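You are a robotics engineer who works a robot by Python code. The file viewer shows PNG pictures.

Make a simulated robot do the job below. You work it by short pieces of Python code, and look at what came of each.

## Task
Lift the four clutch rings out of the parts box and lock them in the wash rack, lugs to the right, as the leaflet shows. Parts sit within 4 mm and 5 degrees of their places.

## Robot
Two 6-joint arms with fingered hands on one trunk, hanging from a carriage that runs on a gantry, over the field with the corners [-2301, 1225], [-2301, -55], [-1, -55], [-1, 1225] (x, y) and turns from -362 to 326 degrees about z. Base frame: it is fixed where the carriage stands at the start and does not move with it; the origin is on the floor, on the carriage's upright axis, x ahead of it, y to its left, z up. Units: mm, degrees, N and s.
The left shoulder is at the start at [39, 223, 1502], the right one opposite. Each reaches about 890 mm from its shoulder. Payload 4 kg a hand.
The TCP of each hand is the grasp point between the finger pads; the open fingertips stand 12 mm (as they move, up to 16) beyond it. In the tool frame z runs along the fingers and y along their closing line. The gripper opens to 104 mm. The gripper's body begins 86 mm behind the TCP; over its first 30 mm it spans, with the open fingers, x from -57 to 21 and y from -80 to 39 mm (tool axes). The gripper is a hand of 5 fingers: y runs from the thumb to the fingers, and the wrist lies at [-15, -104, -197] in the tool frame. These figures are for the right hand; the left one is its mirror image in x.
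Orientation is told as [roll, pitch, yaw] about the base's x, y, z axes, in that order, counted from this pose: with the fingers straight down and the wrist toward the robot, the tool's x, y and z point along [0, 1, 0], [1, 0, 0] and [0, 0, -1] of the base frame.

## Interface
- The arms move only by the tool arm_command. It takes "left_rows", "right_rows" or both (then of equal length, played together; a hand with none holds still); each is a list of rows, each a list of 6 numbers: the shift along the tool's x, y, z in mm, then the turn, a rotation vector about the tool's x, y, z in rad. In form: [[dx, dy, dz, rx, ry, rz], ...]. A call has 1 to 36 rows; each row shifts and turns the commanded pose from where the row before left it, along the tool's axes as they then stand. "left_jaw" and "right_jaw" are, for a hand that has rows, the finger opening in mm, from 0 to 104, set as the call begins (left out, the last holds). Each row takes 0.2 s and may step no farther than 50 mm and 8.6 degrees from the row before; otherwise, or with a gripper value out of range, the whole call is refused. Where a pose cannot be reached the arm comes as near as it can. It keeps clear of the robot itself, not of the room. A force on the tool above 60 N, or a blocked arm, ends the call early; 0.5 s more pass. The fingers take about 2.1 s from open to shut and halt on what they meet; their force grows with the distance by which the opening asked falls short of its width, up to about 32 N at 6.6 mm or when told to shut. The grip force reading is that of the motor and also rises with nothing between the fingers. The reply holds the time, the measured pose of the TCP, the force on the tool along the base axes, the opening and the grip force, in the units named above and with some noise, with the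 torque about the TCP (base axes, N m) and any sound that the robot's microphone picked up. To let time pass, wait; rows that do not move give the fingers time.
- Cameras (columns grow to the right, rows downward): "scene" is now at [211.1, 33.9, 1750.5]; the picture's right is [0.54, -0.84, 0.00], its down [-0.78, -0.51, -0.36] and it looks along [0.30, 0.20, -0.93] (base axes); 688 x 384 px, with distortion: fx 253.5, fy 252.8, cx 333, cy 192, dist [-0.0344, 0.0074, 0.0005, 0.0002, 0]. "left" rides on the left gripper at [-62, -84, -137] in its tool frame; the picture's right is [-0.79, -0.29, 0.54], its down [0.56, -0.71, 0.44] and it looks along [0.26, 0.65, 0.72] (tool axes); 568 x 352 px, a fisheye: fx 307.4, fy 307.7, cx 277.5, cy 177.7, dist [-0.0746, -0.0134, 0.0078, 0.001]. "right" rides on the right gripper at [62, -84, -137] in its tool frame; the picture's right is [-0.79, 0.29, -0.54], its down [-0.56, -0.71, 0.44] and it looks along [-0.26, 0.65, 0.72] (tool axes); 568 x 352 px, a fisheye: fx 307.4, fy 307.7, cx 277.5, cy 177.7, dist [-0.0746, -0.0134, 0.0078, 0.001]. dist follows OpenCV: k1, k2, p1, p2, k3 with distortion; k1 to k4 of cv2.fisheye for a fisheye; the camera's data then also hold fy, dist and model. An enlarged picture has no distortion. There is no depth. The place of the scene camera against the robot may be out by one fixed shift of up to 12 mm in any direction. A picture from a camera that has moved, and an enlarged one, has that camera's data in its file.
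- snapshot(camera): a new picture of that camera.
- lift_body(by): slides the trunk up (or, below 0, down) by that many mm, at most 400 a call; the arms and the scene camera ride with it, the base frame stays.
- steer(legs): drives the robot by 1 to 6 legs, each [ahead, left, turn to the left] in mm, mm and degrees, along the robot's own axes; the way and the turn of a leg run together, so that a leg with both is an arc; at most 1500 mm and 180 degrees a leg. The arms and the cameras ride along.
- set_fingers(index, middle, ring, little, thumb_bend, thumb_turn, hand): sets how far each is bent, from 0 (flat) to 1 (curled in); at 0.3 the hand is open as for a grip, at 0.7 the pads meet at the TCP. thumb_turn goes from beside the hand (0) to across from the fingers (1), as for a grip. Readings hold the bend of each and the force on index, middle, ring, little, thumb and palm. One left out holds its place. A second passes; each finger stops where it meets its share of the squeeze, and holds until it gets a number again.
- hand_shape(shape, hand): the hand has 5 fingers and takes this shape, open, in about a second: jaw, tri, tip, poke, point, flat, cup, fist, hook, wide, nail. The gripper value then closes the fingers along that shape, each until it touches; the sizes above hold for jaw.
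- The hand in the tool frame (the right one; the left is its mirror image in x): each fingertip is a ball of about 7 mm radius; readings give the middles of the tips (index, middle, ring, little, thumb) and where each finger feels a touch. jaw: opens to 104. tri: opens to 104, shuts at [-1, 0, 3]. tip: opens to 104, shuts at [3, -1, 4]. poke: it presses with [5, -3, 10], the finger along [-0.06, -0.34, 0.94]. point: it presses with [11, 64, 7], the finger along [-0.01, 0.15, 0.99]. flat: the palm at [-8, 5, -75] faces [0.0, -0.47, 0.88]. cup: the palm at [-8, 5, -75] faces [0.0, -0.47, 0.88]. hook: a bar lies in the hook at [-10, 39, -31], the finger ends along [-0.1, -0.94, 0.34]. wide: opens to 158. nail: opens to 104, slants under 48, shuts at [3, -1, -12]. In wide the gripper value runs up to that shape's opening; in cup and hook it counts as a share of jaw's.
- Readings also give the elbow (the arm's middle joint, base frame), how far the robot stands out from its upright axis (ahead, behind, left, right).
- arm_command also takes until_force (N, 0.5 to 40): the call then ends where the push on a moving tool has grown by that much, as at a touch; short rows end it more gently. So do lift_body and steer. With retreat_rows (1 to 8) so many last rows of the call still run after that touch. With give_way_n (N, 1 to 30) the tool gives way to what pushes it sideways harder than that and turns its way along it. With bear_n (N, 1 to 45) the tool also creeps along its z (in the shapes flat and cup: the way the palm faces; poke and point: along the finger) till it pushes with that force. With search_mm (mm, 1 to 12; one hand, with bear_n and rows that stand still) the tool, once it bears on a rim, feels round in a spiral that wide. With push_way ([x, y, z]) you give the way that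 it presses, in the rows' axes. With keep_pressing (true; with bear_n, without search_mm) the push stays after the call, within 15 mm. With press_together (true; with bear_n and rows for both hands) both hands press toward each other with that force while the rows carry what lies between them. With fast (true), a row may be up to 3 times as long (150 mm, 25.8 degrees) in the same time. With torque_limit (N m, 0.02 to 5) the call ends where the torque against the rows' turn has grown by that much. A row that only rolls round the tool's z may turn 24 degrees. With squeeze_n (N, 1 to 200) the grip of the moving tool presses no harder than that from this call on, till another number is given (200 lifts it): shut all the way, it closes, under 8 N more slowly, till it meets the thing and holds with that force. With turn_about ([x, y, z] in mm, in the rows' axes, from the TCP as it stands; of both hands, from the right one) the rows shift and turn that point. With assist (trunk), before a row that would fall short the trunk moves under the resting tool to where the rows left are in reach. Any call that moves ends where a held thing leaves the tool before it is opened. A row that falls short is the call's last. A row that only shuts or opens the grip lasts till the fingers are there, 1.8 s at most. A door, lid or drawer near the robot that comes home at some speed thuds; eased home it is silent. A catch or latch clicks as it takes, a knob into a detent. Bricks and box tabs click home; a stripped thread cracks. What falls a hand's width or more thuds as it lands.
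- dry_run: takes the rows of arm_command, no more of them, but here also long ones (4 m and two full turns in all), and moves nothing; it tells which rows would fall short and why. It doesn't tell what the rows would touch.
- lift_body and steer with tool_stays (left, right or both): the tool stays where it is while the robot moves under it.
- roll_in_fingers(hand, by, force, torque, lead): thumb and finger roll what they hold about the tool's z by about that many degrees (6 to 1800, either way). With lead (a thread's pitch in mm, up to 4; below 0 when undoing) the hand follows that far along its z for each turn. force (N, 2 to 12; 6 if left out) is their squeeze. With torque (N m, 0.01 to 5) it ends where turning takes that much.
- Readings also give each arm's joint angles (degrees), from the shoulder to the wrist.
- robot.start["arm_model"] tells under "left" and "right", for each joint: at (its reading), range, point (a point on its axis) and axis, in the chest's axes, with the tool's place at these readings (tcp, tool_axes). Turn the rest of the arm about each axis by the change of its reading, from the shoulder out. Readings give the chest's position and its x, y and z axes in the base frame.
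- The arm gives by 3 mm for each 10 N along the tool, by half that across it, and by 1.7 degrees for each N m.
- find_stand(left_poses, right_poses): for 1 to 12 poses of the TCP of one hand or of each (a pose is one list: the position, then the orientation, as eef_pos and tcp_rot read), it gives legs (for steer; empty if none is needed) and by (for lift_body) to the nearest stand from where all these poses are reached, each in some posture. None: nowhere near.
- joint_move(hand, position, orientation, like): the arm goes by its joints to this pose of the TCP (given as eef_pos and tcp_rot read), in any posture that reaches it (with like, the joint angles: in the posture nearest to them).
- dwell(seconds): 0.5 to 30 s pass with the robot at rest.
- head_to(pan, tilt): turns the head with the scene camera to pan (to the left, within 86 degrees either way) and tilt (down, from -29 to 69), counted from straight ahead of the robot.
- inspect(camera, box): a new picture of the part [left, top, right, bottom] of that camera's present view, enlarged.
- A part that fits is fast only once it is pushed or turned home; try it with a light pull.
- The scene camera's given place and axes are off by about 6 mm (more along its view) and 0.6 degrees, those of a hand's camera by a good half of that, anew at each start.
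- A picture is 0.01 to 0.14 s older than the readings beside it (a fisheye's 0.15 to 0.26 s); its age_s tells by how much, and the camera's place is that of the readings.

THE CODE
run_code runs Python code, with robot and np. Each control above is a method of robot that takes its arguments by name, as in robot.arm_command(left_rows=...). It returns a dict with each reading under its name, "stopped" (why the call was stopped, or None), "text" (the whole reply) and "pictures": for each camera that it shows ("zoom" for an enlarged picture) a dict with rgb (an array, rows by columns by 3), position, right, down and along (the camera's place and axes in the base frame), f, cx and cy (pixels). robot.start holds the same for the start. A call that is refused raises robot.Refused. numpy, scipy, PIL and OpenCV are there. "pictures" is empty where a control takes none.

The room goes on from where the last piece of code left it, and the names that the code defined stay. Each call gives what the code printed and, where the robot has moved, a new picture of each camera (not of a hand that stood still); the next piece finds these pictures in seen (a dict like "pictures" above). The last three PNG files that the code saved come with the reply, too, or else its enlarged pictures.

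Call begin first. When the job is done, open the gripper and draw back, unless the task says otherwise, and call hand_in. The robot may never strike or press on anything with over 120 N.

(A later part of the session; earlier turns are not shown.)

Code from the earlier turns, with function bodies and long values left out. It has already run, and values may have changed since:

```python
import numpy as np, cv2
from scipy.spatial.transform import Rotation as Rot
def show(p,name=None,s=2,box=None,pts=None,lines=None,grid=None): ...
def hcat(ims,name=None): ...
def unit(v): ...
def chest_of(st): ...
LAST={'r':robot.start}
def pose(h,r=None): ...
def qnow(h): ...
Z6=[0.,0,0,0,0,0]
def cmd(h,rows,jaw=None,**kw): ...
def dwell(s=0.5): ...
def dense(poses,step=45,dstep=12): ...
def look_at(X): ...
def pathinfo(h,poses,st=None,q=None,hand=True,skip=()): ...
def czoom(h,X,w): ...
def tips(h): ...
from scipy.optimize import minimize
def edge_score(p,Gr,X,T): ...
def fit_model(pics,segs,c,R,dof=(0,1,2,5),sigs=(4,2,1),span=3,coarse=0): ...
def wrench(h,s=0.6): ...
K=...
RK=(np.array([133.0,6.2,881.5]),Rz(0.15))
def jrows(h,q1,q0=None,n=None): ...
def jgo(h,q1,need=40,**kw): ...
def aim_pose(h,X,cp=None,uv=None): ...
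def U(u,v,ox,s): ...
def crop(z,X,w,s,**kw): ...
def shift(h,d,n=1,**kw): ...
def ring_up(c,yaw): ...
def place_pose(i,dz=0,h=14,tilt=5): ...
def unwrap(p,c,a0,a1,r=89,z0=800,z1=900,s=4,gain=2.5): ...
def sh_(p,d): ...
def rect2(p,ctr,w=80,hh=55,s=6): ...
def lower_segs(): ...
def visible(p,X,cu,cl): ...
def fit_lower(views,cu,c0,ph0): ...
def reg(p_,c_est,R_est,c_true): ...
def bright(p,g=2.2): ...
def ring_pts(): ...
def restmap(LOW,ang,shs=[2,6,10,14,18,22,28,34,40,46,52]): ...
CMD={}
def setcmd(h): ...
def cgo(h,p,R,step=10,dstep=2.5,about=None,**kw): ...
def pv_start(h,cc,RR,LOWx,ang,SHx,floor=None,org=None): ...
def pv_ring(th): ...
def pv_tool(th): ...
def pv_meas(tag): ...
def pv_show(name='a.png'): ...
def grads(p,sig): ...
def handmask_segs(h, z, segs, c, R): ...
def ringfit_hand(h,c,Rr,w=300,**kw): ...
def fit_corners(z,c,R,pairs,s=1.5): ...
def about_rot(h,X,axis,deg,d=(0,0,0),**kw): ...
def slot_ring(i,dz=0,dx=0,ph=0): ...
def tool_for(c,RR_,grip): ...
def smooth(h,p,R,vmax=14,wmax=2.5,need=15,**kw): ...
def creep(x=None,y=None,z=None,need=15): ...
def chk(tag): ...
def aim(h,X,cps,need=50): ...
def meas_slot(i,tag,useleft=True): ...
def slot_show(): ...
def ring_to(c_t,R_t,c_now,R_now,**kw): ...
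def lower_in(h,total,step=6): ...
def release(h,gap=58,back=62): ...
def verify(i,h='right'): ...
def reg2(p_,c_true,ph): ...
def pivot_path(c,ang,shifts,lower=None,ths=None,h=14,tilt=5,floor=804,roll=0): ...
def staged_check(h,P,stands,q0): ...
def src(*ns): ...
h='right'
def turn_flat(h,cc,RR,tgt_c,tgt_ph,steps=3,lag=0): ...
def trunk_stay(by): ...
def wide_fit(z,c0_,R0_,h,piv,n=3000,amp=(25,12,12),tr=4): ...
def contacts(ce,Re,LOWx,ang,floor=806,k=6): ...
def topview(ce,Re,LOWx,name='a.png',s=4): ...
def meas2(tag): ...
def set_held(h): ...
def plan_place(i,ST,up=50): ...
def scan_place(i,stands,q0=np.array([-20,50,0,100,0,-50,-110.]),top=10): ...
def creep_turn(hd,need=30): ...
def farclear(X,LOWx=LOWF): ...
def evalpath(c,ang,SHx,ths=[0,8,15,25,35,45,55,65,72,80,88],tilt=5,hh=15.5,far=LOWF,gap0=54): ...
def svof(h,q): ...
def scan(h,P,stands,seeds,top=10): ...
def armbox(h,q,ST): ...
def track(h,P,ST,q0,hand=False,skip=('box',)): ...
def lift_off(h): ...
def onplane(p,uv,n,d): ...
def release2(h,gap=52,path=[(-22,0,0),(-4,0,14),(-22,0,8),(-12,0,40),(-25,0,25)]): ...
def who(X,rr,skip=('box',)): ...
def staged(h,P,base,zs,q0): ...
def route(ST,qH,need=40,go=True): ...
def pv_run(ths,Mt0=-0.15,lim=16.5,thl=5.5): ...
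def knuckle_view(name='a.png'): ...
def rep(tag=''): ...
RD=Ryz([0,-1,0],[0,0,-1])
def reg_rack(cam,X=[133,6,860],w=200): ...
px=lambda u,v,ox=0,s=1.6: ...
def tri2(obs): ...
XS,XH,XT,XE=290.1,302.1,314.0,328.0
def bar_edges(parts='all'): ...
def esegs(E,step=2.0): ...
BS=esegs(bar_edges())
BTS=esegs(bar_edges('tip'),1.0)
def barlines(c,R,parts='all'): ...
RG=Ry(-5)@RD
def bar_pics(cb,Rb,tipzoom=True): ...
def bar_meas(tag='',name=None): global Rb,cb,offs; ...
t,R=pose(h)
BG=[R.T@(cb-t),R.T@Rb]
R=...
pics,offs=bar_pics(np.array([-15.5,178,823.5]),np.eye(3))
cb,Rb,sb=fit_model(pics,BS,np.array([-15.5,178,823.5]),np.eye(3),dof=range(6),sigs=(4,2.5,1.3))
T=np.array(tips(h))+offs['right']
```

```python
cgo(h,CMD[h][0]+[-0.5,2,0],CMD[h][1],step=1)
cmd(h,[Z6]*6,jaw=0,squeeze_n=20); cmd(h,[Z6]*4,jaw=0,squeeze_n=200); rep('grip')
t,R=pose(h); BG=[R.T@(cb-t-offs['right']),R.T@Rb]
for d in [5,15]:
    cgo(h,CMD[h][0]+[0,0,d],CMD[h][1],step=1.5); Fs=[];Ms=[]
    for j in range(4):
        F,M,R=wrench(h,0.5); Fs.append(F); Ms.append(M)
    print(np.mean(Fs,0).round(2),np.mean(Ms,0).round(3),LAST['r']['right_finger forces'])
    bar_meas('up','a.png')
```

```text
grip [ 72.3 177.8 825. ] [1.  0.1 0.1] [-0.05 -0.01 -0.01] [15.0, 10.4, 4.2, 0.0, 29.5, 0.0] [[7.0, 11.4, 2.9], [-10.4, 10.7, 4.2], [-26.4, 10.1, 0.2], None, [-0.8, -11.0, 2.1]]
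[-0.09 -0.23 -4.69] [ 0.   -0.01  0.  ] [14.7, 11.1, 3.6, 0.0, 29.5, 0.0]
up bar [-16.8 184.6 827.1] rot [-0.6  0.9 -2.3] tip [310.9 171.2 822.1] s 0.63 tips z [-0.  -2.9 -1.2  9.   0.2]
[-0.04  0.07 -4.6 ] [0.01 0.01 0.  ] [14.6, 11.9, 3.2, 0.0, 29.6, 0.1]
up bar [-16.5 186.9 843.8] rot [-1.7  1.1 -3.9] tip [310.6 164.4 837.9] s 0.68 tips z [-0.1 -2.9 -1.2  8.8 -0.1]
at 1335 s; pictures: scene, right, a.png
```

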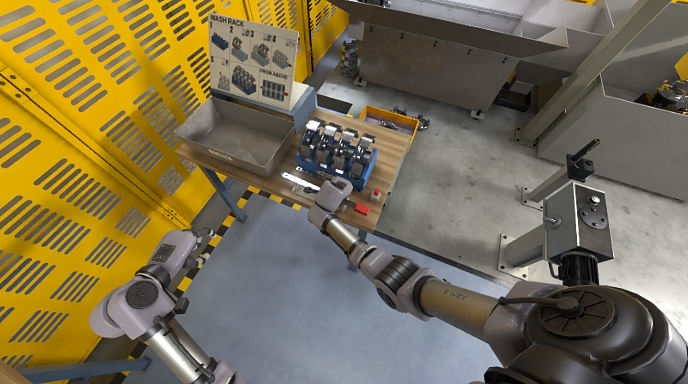

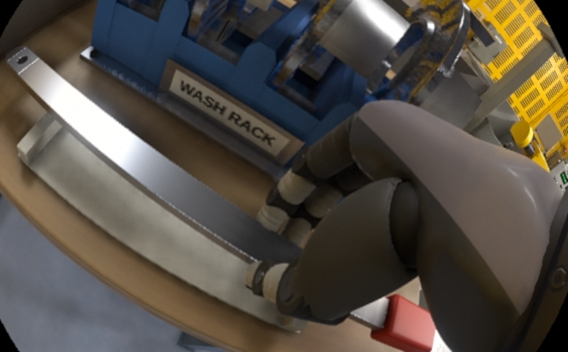

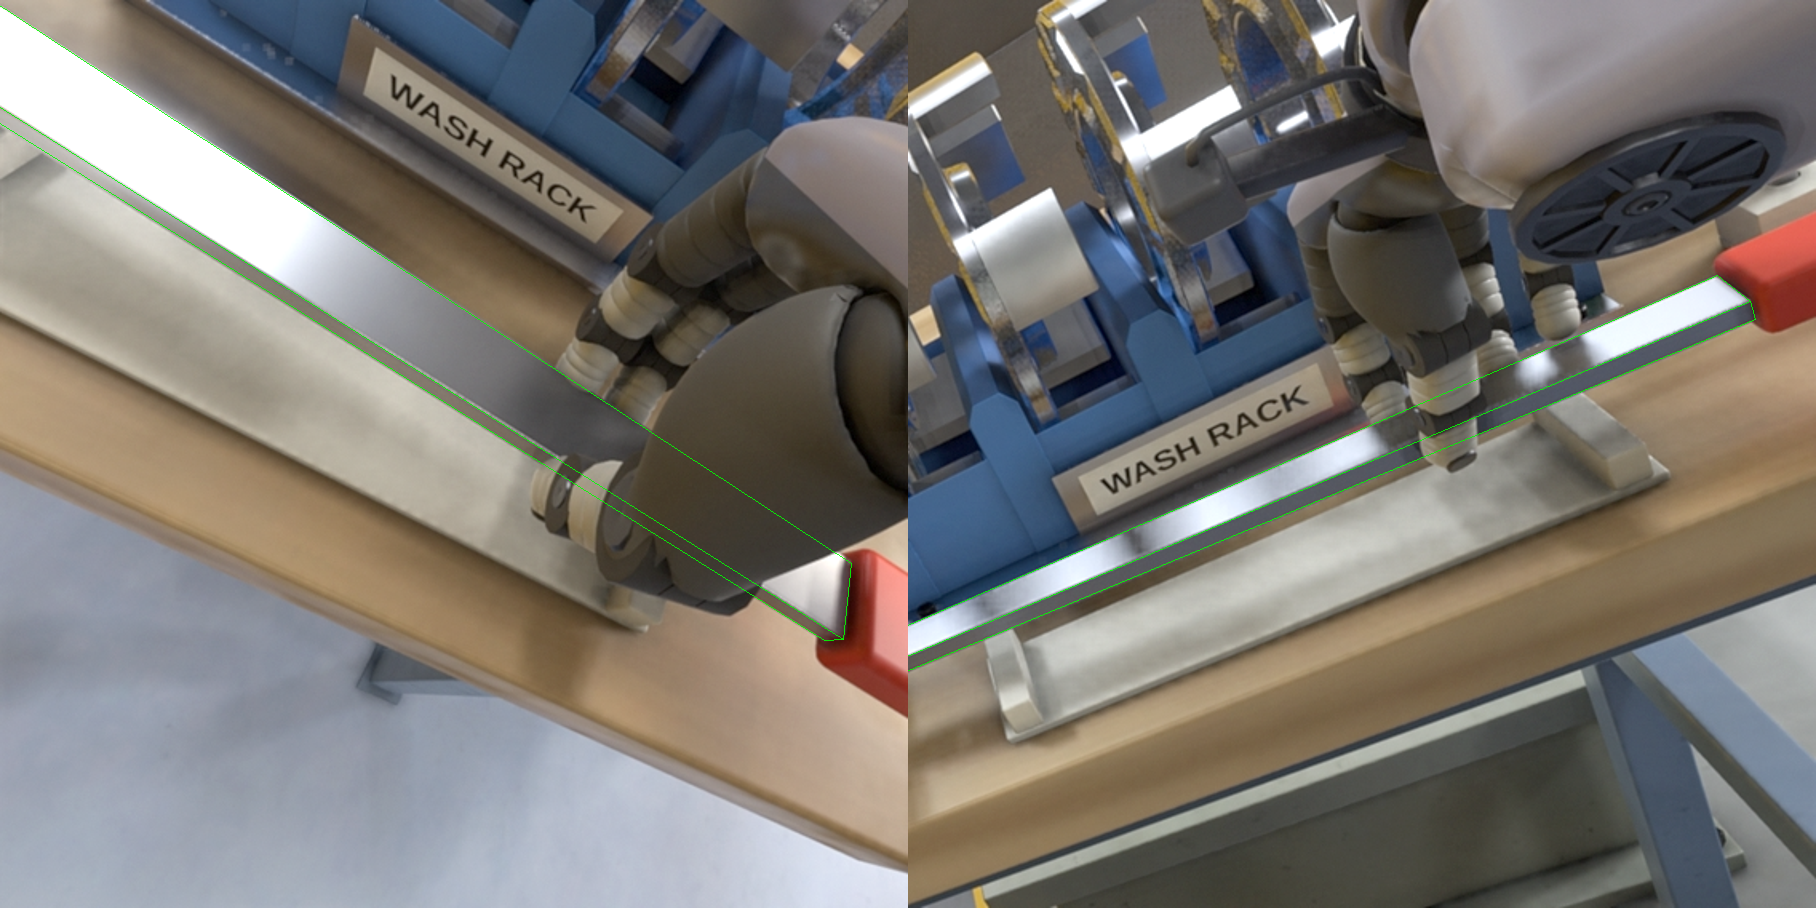

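```python
AX=lambda x:np.array([x,RK[0][1]+np.tan(np.radians(0.15))*(x-133),908.0])
def bar_target(xtip,dy=0,dz=0):
    Rt=RK[1]; return AX(xtip)+[0,dy,dz]-Rt@[XE,0,0],Rt
p_,R_=tool_for(*bar_target(-45),BG); print(p_,np.degrees(Rot.from_matrix(R_@RD.T).as_rotvec()))
way=[(np.array([72,180,925.]),R_),(np.array([p_[0],180,925.]),R_),(np.r_[p_[:2],925.],R_)]
print(pathinfo(h,way+[(p_,R_),tool_for(*bar_target(210),BG)],hand=False))
for p1,R1 in way:
    smooth(h,p1,R1,vmax=10,wmax=1.0,need=-50); rep()
dwell(0.6)
zr=czoom(h,[-30,6,912],110); zs_=czoom('scene',[-60,6,910],70); zl=czoom('left',[-40,6,910],70)
hcat([show(bright(p_,1.3),s=1.1) for p_ in [zr,zs_,zl]],'a.png')
```

```text
[-285.34    4.13  910.52] [ 2.08 -6.28  4.18]
{'q': array([ 23.3,  24.7,   0. ,  57.5,  -2.9, -56.8,  58.4]), 'mm': 9, 'cl': 33, 'sv': 15}
path {'q': array([ 19.9,   2.6,   0. ,  73.4, -26. , -71.2,  65.6]), 'mm': 25, 'cl': 0, 'sv': 88}
 [ 73.  180.  925.5] [-0.  -0.  -4.5] [ 0.01 -0.02 -0.01] [14.8, 12.1, 3.4, 0.1, 30.2, 0.0] [[7.5, 11.5, 3.0], [-10.2, 9.6, 3.7], [-27.8, 8.4, -0.4], None, [-1.1, -11.8, 2.6]]
path {'q': array([-55.6,  60.2,   0. , 115.9,  -6.2, -54.5, 119.1]), 'mm': 10, 'cl': -2, 'sv': 29}
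 [-284.5  181.   924.9] [ 0.3 -0.1 -4.9] [-0.03 -0.02 -0.  ] [14.6, 11.9, 2.8, 0.1, 29.4, 0.0] [[7.7, 11.6, 2.8], [-11.1, 10.6, 3.2], [-27.7, 8.8, 0.0], None, [-0.9, -12.3, 2.8]]
path {'q': array([-34.3,  63.3,   0. ,  88.1,  19.7, -38.9,  92. ]), 'mm': 8, 'cl': 188, 'sv': 13}
 [-285.3    5.7  922.8] [ 0.4 -0.2 -5. ] [-0.03 -0.    0.04] [15.1, 10.6, 4.1, 0.0, 29.4, 0.0] [[7.0, 11.4, 2.4], [-9.7, 9.7, 3.1], [-26.1, 7.6, 0.5], None, [0.4, -11.8, 3.2]]
at 1359 s; pictures: scene, right
```

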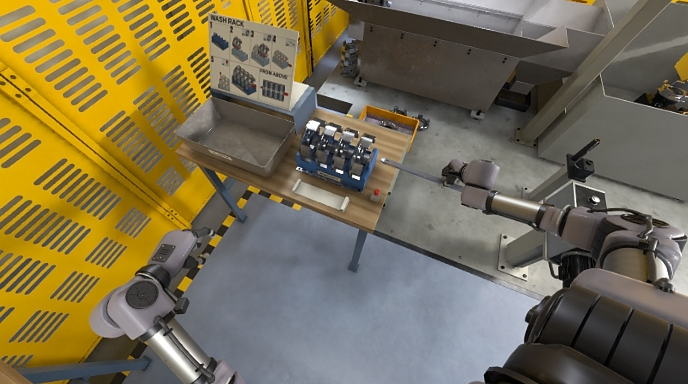

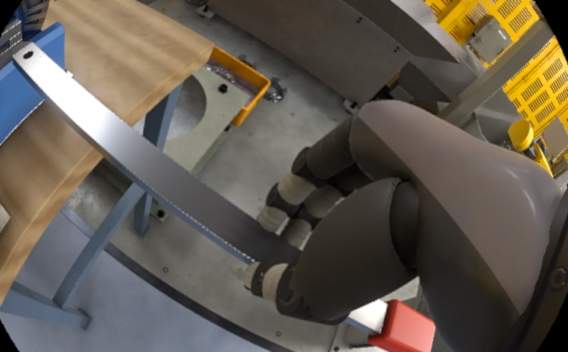

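```python
hcat([show(bright(p_,1.3),s=1.0) for p_ in [zr,zs_,zl]],'a.png')
PI=dense([tool_for(*bar_target(x),BG) for x in [-45,80,210]]+[(np.array([-32,6,980.]),RG),(np.array([-145,6,980.]),RG),(np.array([-145,6,895.]),RG),(np.array([-37,6,911.]),RG)],70,12)
GG=[(x,y,hd,z) for x in [-3,-80,-160,-240,-320] for y in [620,690,760] for hd in [-70,-60,-50,-40,-30] for z in [1420]]
res=scan('right',PI,GG,[qnow(h),np.array([0,20,0,90,-10,-50,50.])],top=0)
seenS=set()
for a in sorted(res,key=lambda a:-min(a[2]*2,a[3])):
    if a[1] in seenS: continue
    seenS.add(a[1]); c,C=chest_of(a[1]); print(a[1:],'Lsh',(c+C@[40,223,0]).round(0))
    if len(seenS)>13: break
```

```text
((-240, 760, -40, 1420), 34, 72, 30, array([ -1.,  41.,   0.,  79.,  20., -51.,  50.]), array([ 34.,  11.,   0.,  46., -18., -52.,  55.])) Lsh [ -66.  905. 1420.]
((-320, 690, -30, 1420), 34, 81, 30, array([-21.,  45.,   0.,  96.,  10., -55.,  78.]), array([ 24.,  11.,   0.,  62., -20., -63.,  65.])) Lsh [-174.  863. 1420.]
((-80, 690, -50, 1420), 34, 64, 30, array([-19.,  50.,   0.,  90.,  27., -41.,  51.]), array([ 13.,  11.,   0.,  80., -10., -62.,  45.])) Lsh [ 117.  803. 1420.]
((-80, 760, -50, 1420), 37, 64, 30, array([  0.,  46.,   0.,  73.,  35., -44.,  32.]), array([ 25.,  14.,   0.,  62.,  -7., -55.,  42.])) Lsh [ 117.  873. 1420.]
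((-3, 690, -60, 1420), 31, 68, 30, array([ -3.,  44.,   0.,  81.,  36., -46.,  26.]), array([ 16.,   8.,   0.,  78.,  -7., -59.,  34.])) Lsh [ 210.  767. 1420.]
((-160, 760, -40, 1420), 41, 61, 30, array([-14.,  52.,   0.,  80.,  29., -41.,  55.]), array([ 22.,  18.,   0.,  63.,  -8., -57.,  52.])) Lsh [  14.  905. 1420.]
((-3, 760, -60, 1420), 34, 60, 30, array([ 17.,  39.,   0.,  59.,  39., -47.,   8.]), array([ 29.,  11.,   0.,  57.,  -4., -52.,  31.])) Lsh [ 210.  837. 1420.]
((-320, 760, -30, 1420), 38, 60, 30, array([ -9.,  46.,   0.,  82.,  17., -51.,  66.]), array([ 36.,  16.,   0.,  41., -18., -52.,  63.])) Lsh [-174.  933. 1420.]
((-160, 760, -50, 1420), 30, 75, 30, array([  8.,  36.,   0.,  73.,  23., -51.,  33.]), array([ 34.,   7.,   0.,  48., -17., -51.,  46.])) Lsh [  37.  873. 1420.]
((-240, 690, -40, 1420), 29, 87, 30, array([-15.,  41.,   0.,  94.,  13., -53.,  63.]), array([ 22.,   6.,   0.,  66., -21., -62.,  56.])) Lsh [ -66.  835. 1420.]
((-160, 690, -40, 1420), 35, 57, 30, array([-31.,  56.,   0.,  94.,  16., -39.,  77.]), array([ 12.,  14.,   0.,  80., -12., -64.,  55.])) Lsh [  14.  835. 1420.]
((-3, 620, -60, 1420), 28, 66, 30, array([-21.,  49.,   0.,  96.,  29., -40.,  43.]), array([  5.,   5.,   0.,  92., -11., -63.,  35.])) Lsh [ 210.  697. 1420.]
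((-320, 620, -30, 1420), 28, 76, 30, array([-28.,  41.,   0., 107.,   1., -60.,  83.]), array([ 16.,   5.,   0.,  75., -26., -69.,  66.])) Lsh [-174.  793. 1420.]
((-240, 760, -30, 1420), 39, 55, 30, array([-27.,  58.,   0.,  84.,  22., -38.,  79.]), array([ 21.,  23.,   0.,  61.,  -8., -59.,  61.])) Lsh [ -94.  933. 1420.]
at 1359 s; pictures: a.png
```

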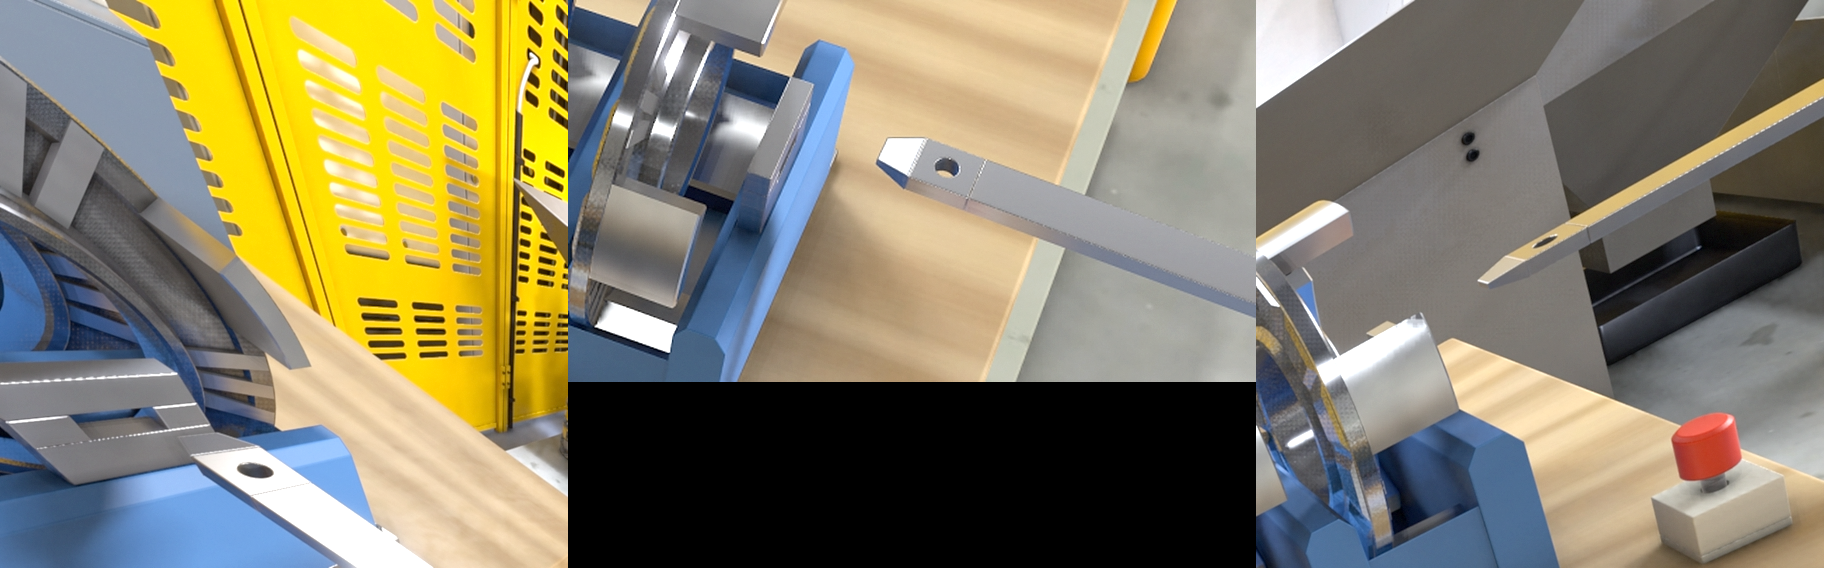

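```python
creep_turn(-40); creep(x=-240,y=740); rep()
p_,R_=tool_for(*bar_target(-45,dz=5),BG)
print(pose(h)[0],p_,pathinfo(h,[(p_,R_)]))
smooth(h,p_,R_,vmax=10,wmax=1.0,need=30); rep(); print(qnow(h))
look_at([-60,6,910]); dwell(0.6)
zr=czoom(h,[-25,6,910],80); zs_=czoom('scene',[-40,6,910],60); zl=czoom('left',[-60,6,910],70)
hcat([show(bright(p_,1.3),s=1.0) for p_ in [zr,zs_,zl]],'a.png')
```

```text
turn clear 189
None (-285.5, 757.9, np.float64(-40.02271344965693), 1420.0) 1361.2
drive clearance 228
creep None [-240.5   741.2   -40.06 1418.6 ] 1362.9
 [-428.9   10.7  923.4] [-0.2  0.2 -5. ] [-0.02  0.02 -0.03] [14.8, 10.4, 5.3, 0.0, 30.4, 0.0] [[7.7, 11.1, 2.6], [-10.4, 9.1, 2.9], [-27.4, 8.4, 0.1], None, [-0.9, -12.0, 3.6]]
[-428.9   10.7  923.4] [-285.34    4.13  915.52] {'q': array([ -5.7,  41.9,   0. ,  84.9,  18.3, -52.2,  54.5]), 'mm': 38, 'cl': 183, 'sv': 56}
path {'q': array([ -5.5,  41.8,   0. ,  84.8,  18.3, -52.3,  54.4]), 'mm': 38, 'cl': 183, 'sv': 57}
 [-284.5    4.8  915.5] [-0.1 -0.  -5. ] [ 0.   -0.04  0.01] [15.0, 9.9, 2.6, 0.1, 27.4, 0.0] [[7.4, 11.1, 4.0], [-10.1, 9.7, 3.2], [-26.8, 7.2, 0.3], None, [0.5, -11.3, 2.2]]
[ -5.7  41.6   0.   85.   17.9 -52.3  54.9]
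at 1371 s; pictures: scene, right, left, a.png
```

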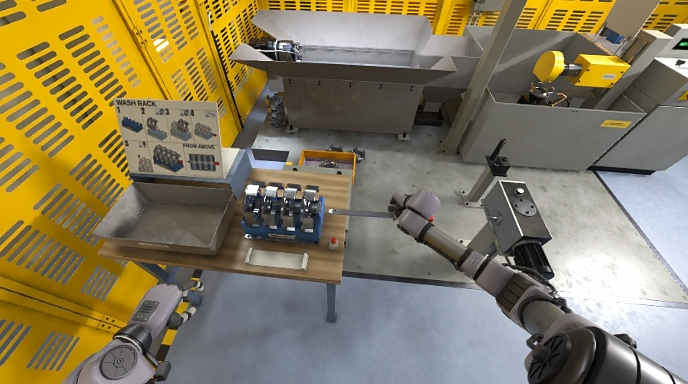

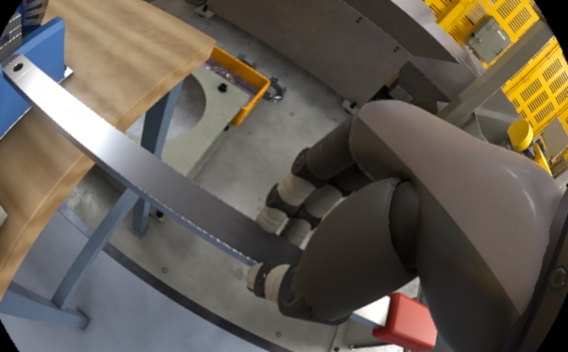

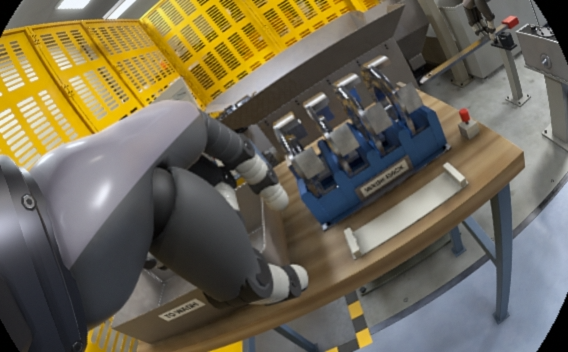

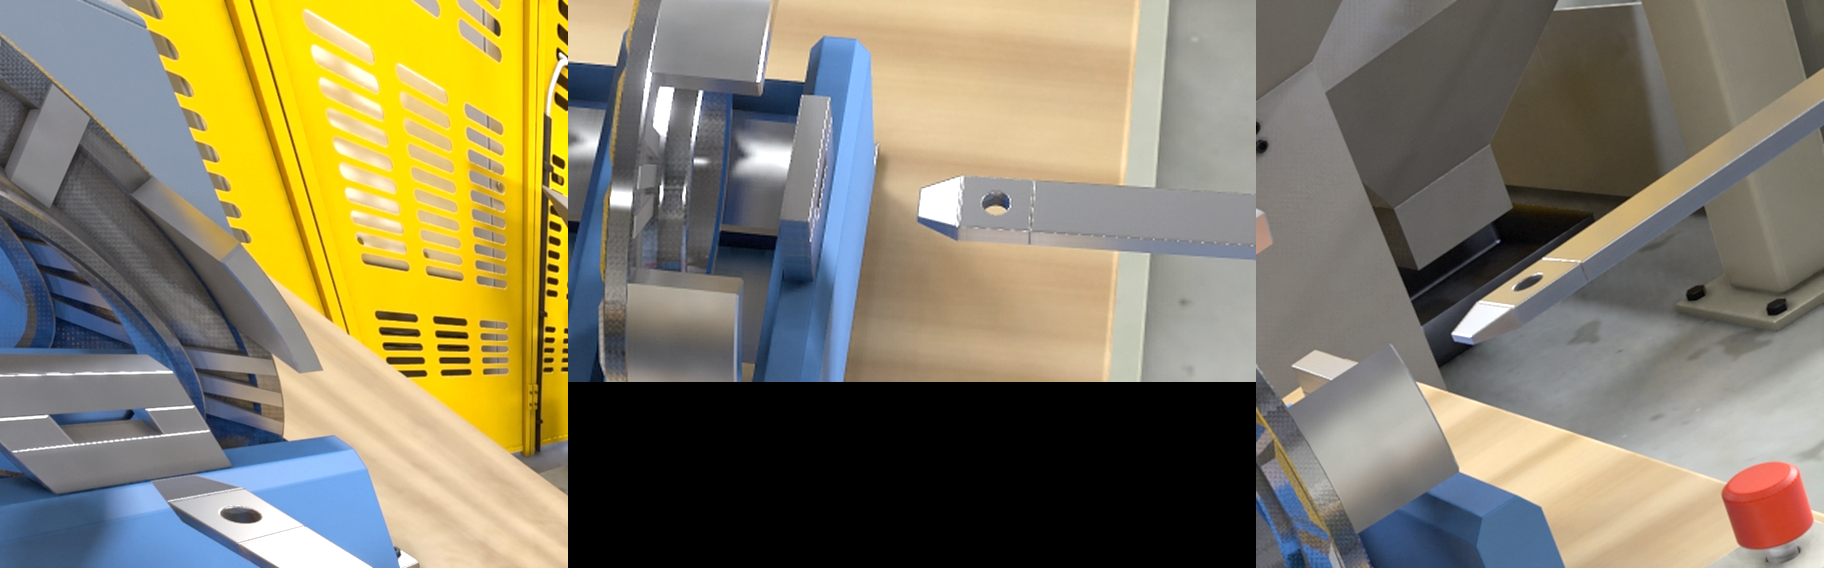

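```python
print(K if 'K' in globals() else None)
def eye_edges(x0,x1,face):
    yc=AX(x0)[1]; xf=face; E=[]
    for z_ in [923,912.2,903.8,888.5]: E.append(([xf,yc-26,z_],[xf,yc+26,z_]))
    for y in [-26,26]: E+=[([xf,yc+y,888.5],[xf,yc+y,923]),([x0,yc+y,923],[x1,yc+y,923])]
    for y in [-11.4,11.4]: E.append(([xf,yc+y,903.8],[xf,yc+y,912.2]))
    xb=x1 if xf==x0 else x0
    E+=[([xb,yc-26,923],[xb,yc+26,923]),([xb,yc+26,888.5],[xb,yc+26,923])]
    return np.array(E,float)
EN=eye_edges(-10,0,-10); ENS=esegs(EN,1.0)
def reg2d(z,segs,c=np.zeros(3),R=np.eye(3),sigs=(4,2,1.2),coarse=0):
    M,T=segs; X=M@R.T+c; Tt=T@R.T; a=unit(X.mean(0)-z['position']); e1=unit(np.cross(a,[0,0,1.])); e2=np.cross(a,e1); v=np.zeros(2)
    for k,sg in enumerate(sigs):
        G=grads(z,sg); f=lambda v:-edge_score(z,G,X+v[0]*e1+v[1]*e2,Tt)
        if k==0 and coarse: v=min([np.array([i,j]) for i in np.arange(-coarse,coarse+.1,1) for j in np.arange(-coarse,coarse+.1,1)],key=f)
        v=minimize(f,v,method='Nelder-Mead',options=dict(initial_simplex=np.vstack([v,v+np.eye(2)*0.7]),xatol=.02,fatol=1e-5)).x
    off=-(v[0]*e1+v[1]*e2); return dict(z,position=z['position']+off),off,-f(v)
zr2,o1,s1=reg2d(zr,ENS,coarse=5); zs2,o2,s2=reg2d(zs_,ENS,coarse=12); print(o1,s1,o2,s2)
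offL,sk,_=reg_rack('left',w=150); zl2=dict(zl,position=zl['position']+offL); print(offL,sk)
c0,R0_=bar_target(-45,dz=2)
tipS=(BTS[0]-[XE,0,0],BTS[1])
ct,Rt,sc=fit_model([zr2,zs2,zl2],tipS,c0+R0_@[XE,0,0],R0_,dof=(0,1,2),sigs=(5,2.5,1.3),coarse=8); print('tip',ct,sc)
ct,Rt,sc=fit_model([zr2,zs2,zl2],tipS,ct,Rt,dof=range(6),sigs=(2,1.2)); print('tip',ct,np.degrees(Rot.from_matrix(Rt).as_rotvec()),sc)
L_=barlines(ct-Rt@[XE,0,0],Rt,'tip')
hcat([show(bright(zr2,1.3),s=1.7,box=[0,280,420,568],lines=list(EN)+L_),show(bright(zs2,1.2),s=1.5,box=[150,50,560,330],lines=list(EN)+L_),show(bright(zl2,1.3),s=1.5,box=[100,150,480,450],lines=L_)],'a.png')
```

```text
{'P': 68.94, 'T': 22.15, 'tw': 11.95, 'zt': 887.0, 'zc': 878.85, 'W': 79.55, 'zs': 859.4, 'si': 40.0, 'zi': 820.8, 'ex': 137.85, 'et': 9.95, 'ew': 26.0, 'ez': 921.85, 'sw': 11.4, 's0': 902.8, 's1': 911.2, 'pl': 149.75, 'pw': 94.7, 'pz': 806.25}
[-0.15  0.57 -0.5 ] 0.7854558146094022 [14.1  -6.81  6.6 ] 0.797276455304009
[-2.15 -0.75 -1.11] 0.6406656200224249
tip [-43.13  11.97 910.36] 0.7520959798567652
tip [-43.18  12.61 910.24] [-0.77 -0.23  2.34] 0.7924741413423338
at 1371 s; pictures: a.png
```

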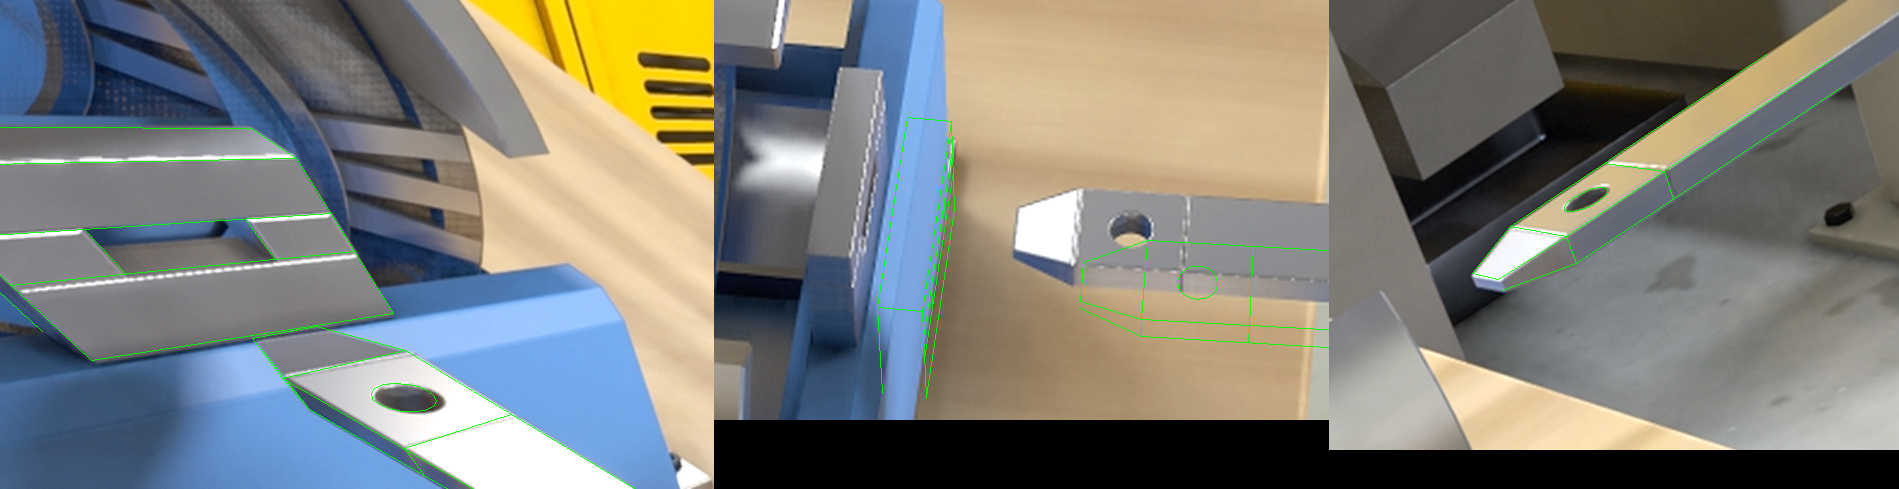

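```python
ZC=907.7
AX=lambda x:np.array([x,RK[0][1]+np.tan(np.radians(0.15))*(x-133),ZC])
fullS=(BS[0]-[XE,0,0],BS[1])
def near_meas(ct,Rt,name='a.png'):
    dwell(0.7)
    zr=czoom(h,[-25,6,910],80); zs_=czoom('scene',[-40,6,910],60); zl=czoom('left',[-60,6,910],70); zlw=czoom('left',[-170,6,910],110); zrw=czoom(h,pose(h)[0]+[90,0,0],300)
    zr2,o1,s1=reg2d(zr,ENS,coarse=3); zs2,o2,s2=reg2d(zs_,ENS,coarse=3)
    offL,sk,_=reg_rack('left',w=150); zl2=dict(zl,position=zl['position']+offL); zlw=dict(zlw,position=zlw['position']+offL); zrw=dict(zrw,position=zrw['position']+o1)
    ct,Rt,sc=fit_model([zr2,zl2],tipS,ct,Rt,dof=(0,1,2),sigs=(5,2.5),coarse=6)
    ct,Rt,sc=fit_model([zr2,zl2,zlw,zrw],fullS,ct,Rt,dof=range(6),sigs=(3,1.5))
    ct,Rt,sc=fit_model([zr2,zl2],tipS,ct,Rt,dof=(0,1,2),sigs=(1.5,))
    print('tip-axis',(ct-AX(ct[0])).round(1),'x %.1f'%ct[0],'rot',np.degrees(Rot.from_matrix(Rt@RK[1].T).as_rotvec()).round(1),'s %.2f'%sc,o1.round(1),o2.round(1),round(s2,2),offL.round(1))
    L_=barlines(ct-Rt@[XE,0,0],Rt,'tip')
    hcat([show(bright(zr2,1.3),s=1.7,box=[0,280,420,568],lines=list(EN)+L_),show(bright(zs2,1.2),s=1.5,box=[150,50,560,330],lines=list(EN)+L_),show(bright(zl2,1.3),s=1.5,box=[100,150,480,450],lines=L_)],name)
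    return ct,Rt
def bar_to(ct,Rt,xt,dy=0,dz=0,**kw):
    p_,R_=CMD[h]; t=pose(h)[0]; A=RK[1]@Rt.T; tgt=AX(xt)+[0,dy,dz]
    smooth(h,tgt+A@(t-ct)+(p_-t),A@R_,vmax=5,wmax=0.6,need=-100,**kw); return tgt,RK[1]
ct,Rt=near_meas(ct,Rt)
ct,Rt=bar_to(ct,Rt,-30); ct,Rt=near_meas(ct,Rt)
ct,Rt=bar_to(ct,Rt,-20); ct,Rt=near_meas(ct,Rt)
```

```text
tip-axis [0.  6.6 1.6] x -43.1 rot [-0.7  0.7  1.2] s 0.95 [ 0.1  0.5 -0.1] [-2.7  0.6 -0.8] 0.93 [-2.1 -0.8 -1.1]
path {'q': array([ -2.8,  39.4,   0. ,  83.1,  17.1, -53.5,  53.9]), 'mm': 61, 'cl': 170, 'sv': 86}
tip-axis [ 0.  -7.5 -2.1] x -29.9 rot [-0.3  0.3 -1.7] s 0.95 [-0.2  0.  -0.4] [-2.7  0.6 -0.8] 0.88 [-2.1 -0.9 -1.1]
path {'q': array([ -1.7,  38.8,   0. ,  83. ,  18.1, -53.7,  51.5]), 'mm': 61, 'cl': 162, 'sv': 86}
tip-axis [0.  0.3 0.3] x -20.0 rot [0.2 0.1 0. ] s 0.89 [-1.1  0.4 -1.8] [-2.7  0.6 -0.8] 0.91 [-2.2 -0.9 -1.2]
at 1376 s; pictures: scene, right, a.png
```

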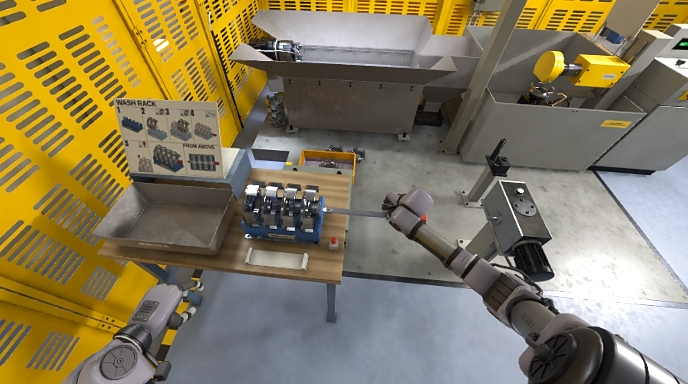

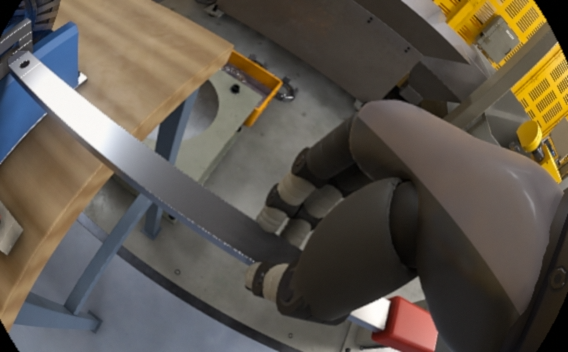

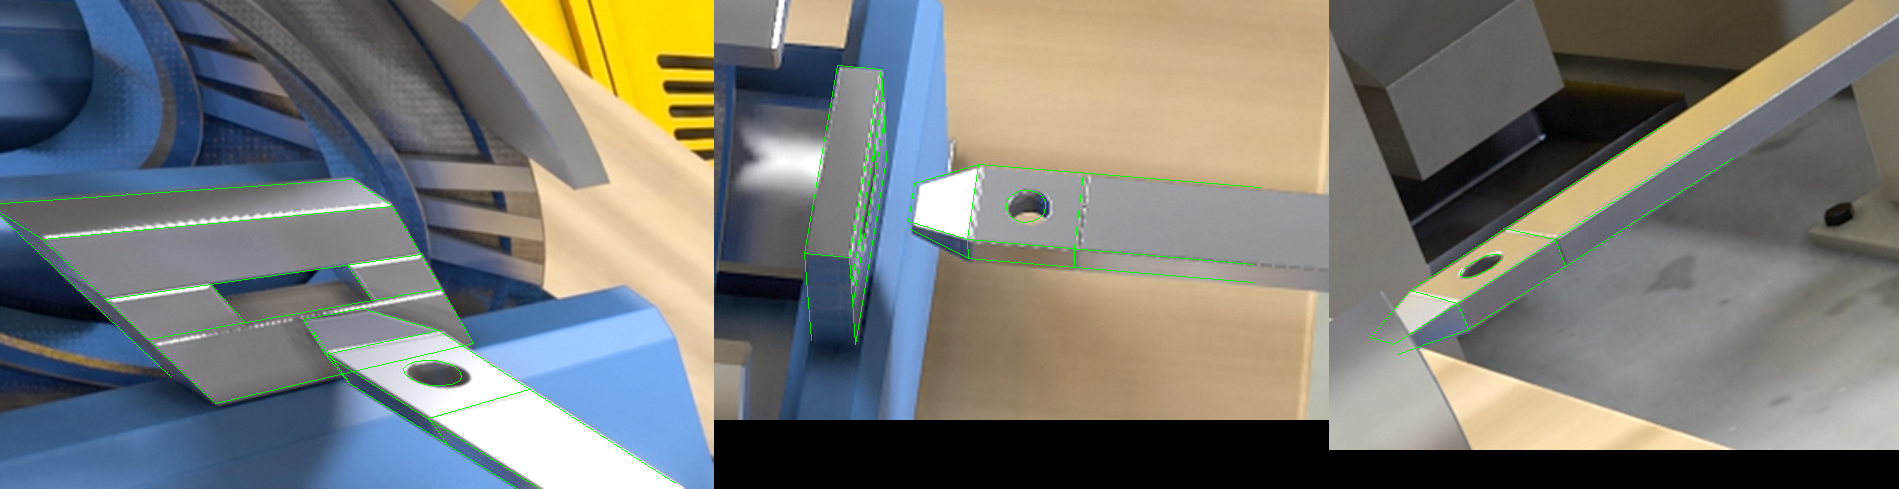

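```python
ex=RK[1][:,0]
r=cgo(h,CMD[h][0]+ex*7,CMD[h][1],step=1,until_force=2.5); print(r['stopped']); rep()
zr=czoom(h,[-15,6,910],70); zs_=czoom('scene',[-20,6,910],60); ims=[show(bright(zr,1.3),s=1.0),show(bright(zs_,1.2),s=1.0)]
if not r['stopped']:
    r=cgo(h,CMD[h][0]+ex*18,CMD[h][1],step=1,until_force=2.5); print(r['stopped']); rep()
zr=czoom(h,[-15,6,910],70); zs_=czoom('scene',[-20,6,910],60)
hcat(ims,'a.png'); hcat([show(bright(zr,1.3),s=1.3),show(bright(zs_,1.2),s=1.3)],'b.png')
```

```text
None
 [-254.3    3.5  911.5] [ 0.   0.2 -4.4] [-0.03  0.02  0.  ] [16.4, 10.1, 2.7, 0.0, 28.9, 0.0] [[6.8, 11.4, 3.5], [-10.1, 10.0, 3.5], [-27.1, 9.4, 0.3], None, [-1.5, -11.9, 2.3]]
None
 [-235.7    2.2  913.7] [-0.2 -0.1 -4.4] [-0.01 -0.03  0.05] [16.3, 10.0, 2.6, 0.0, 28.5, 0.0] [[7.5, 10.7, 4.6], [-10.1, 9.9, 3.2], [-26.7, 8.9, 0.4], None, [-0.2, -12.5, 3.2]]
at 1384 s; pictures: scene, right, a.png, b.png
```

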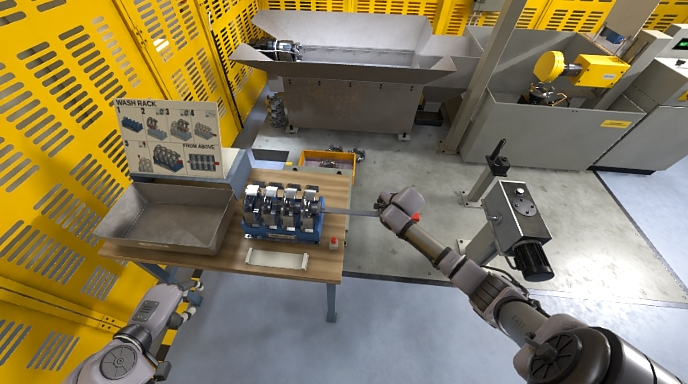

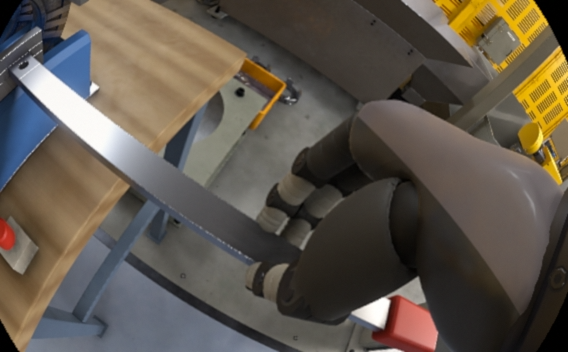

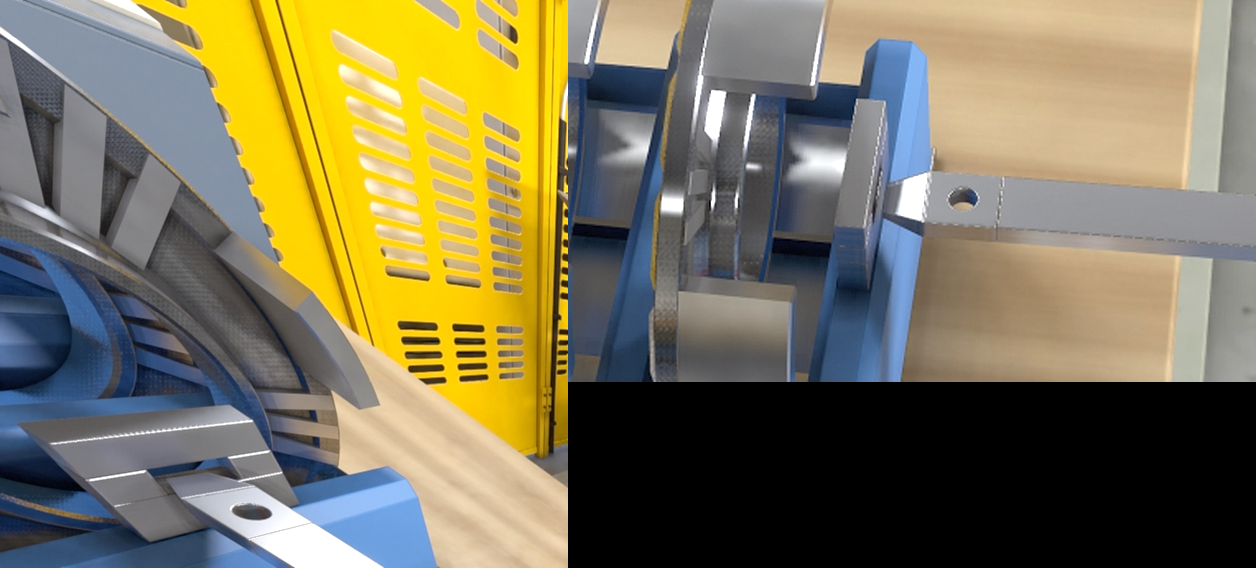

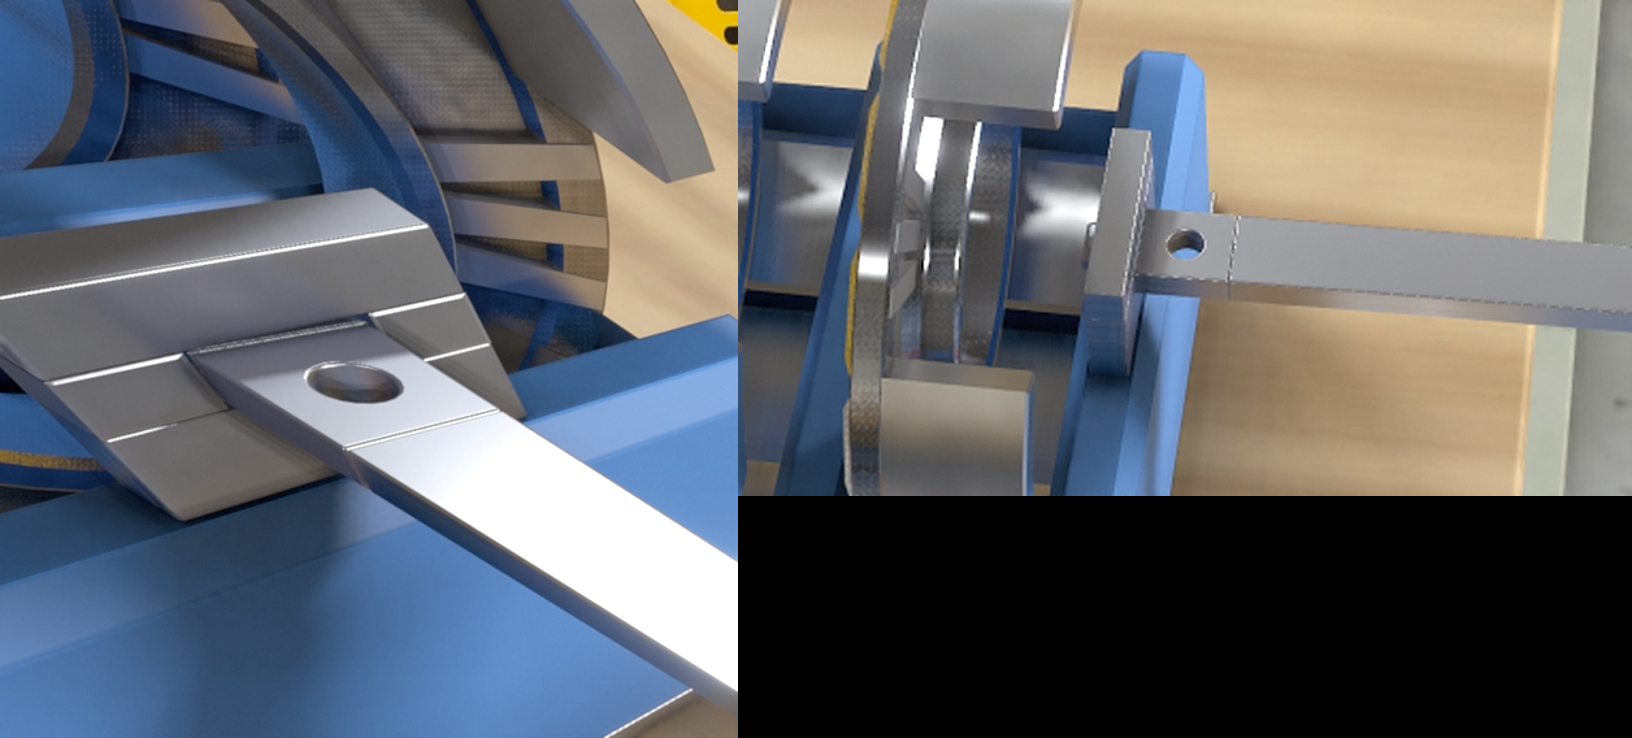

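```python
def push(dist,stage=30,w=4.65,step=3,lim=4):
    done=0
    while done<dist-0.01:
        d=min(stage,dist-done); r=cgo(h,CMD[h][0]+ex*d,CMD[h][1],step=step,until_force=lim); done+=d
        F,M,R=wrench(h,0.6); print(pose(h)[0],F.round(1),M.round(2),LAST['r'][h+'_finger forces'])
        if r['stopped']: return False
        c_=np.array([0,F[1] if abs(F[1])>0.7 else 0,(F[2]+w) if w is not None and abs(F[2]+w)>0.7 else 0])
        if np.abs(c_).max()>0: cgo(h,CMD[h][0]+np.clip(c_*0.4,-1,1),CMD[h][1])
    return True
ok=push(165); print(ok)
zs_=czoom('scene',[90,6,930],130); zl=czoom('left',[40,6,930],130)
hcat([show(bright(zs_,1.2),s=1.4),show(bright(zl,1.2),s=1.4)],'a.png')
```

```text
[-205.1    4.2  910.3] [ 0.2 -0.1 -4.7] [-0.06 -0.01 -0.01] [16.3, 10.2, 2.6, 0.0, 28.7, 0.0]
[-175.9    6.1  910.9] [ 0.4 -0.1 -4.6] [-0.02  0.   -0.01] [15.6, 9.8, 3.8, 0.1, 29.0, 0.0]
[-145.3    5.6  912.2] [-0.2  0.2 -4.5] [-0.03  0.01 -0.04] [16.1, 10.0, 3.4, 0.0, 28.9, 0.0]
[-117.     4.5  911. ] [-0.3 -0.3 -4.3] [-0.02 -0.01 -0.02] [16.1, 10.1, 3.2, 0.0, 29.0, 0.0]
[-84.8   5.6 911. ] [ 0.2 -0.7 -4.3] [-0.03 -0.01 -0.03] [16.6, 9.9, 3.2, 0.1, 28.8, 0.1]
[-69.7   6.6 911.1] [-0.3 -1.  -4.3] [-0.05  0.   -0.09] [17.1, 10.1, 3.2, 0.0, 28.8, 0.0]
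True
at 1402 s; pictures: scene, right, a.png
```

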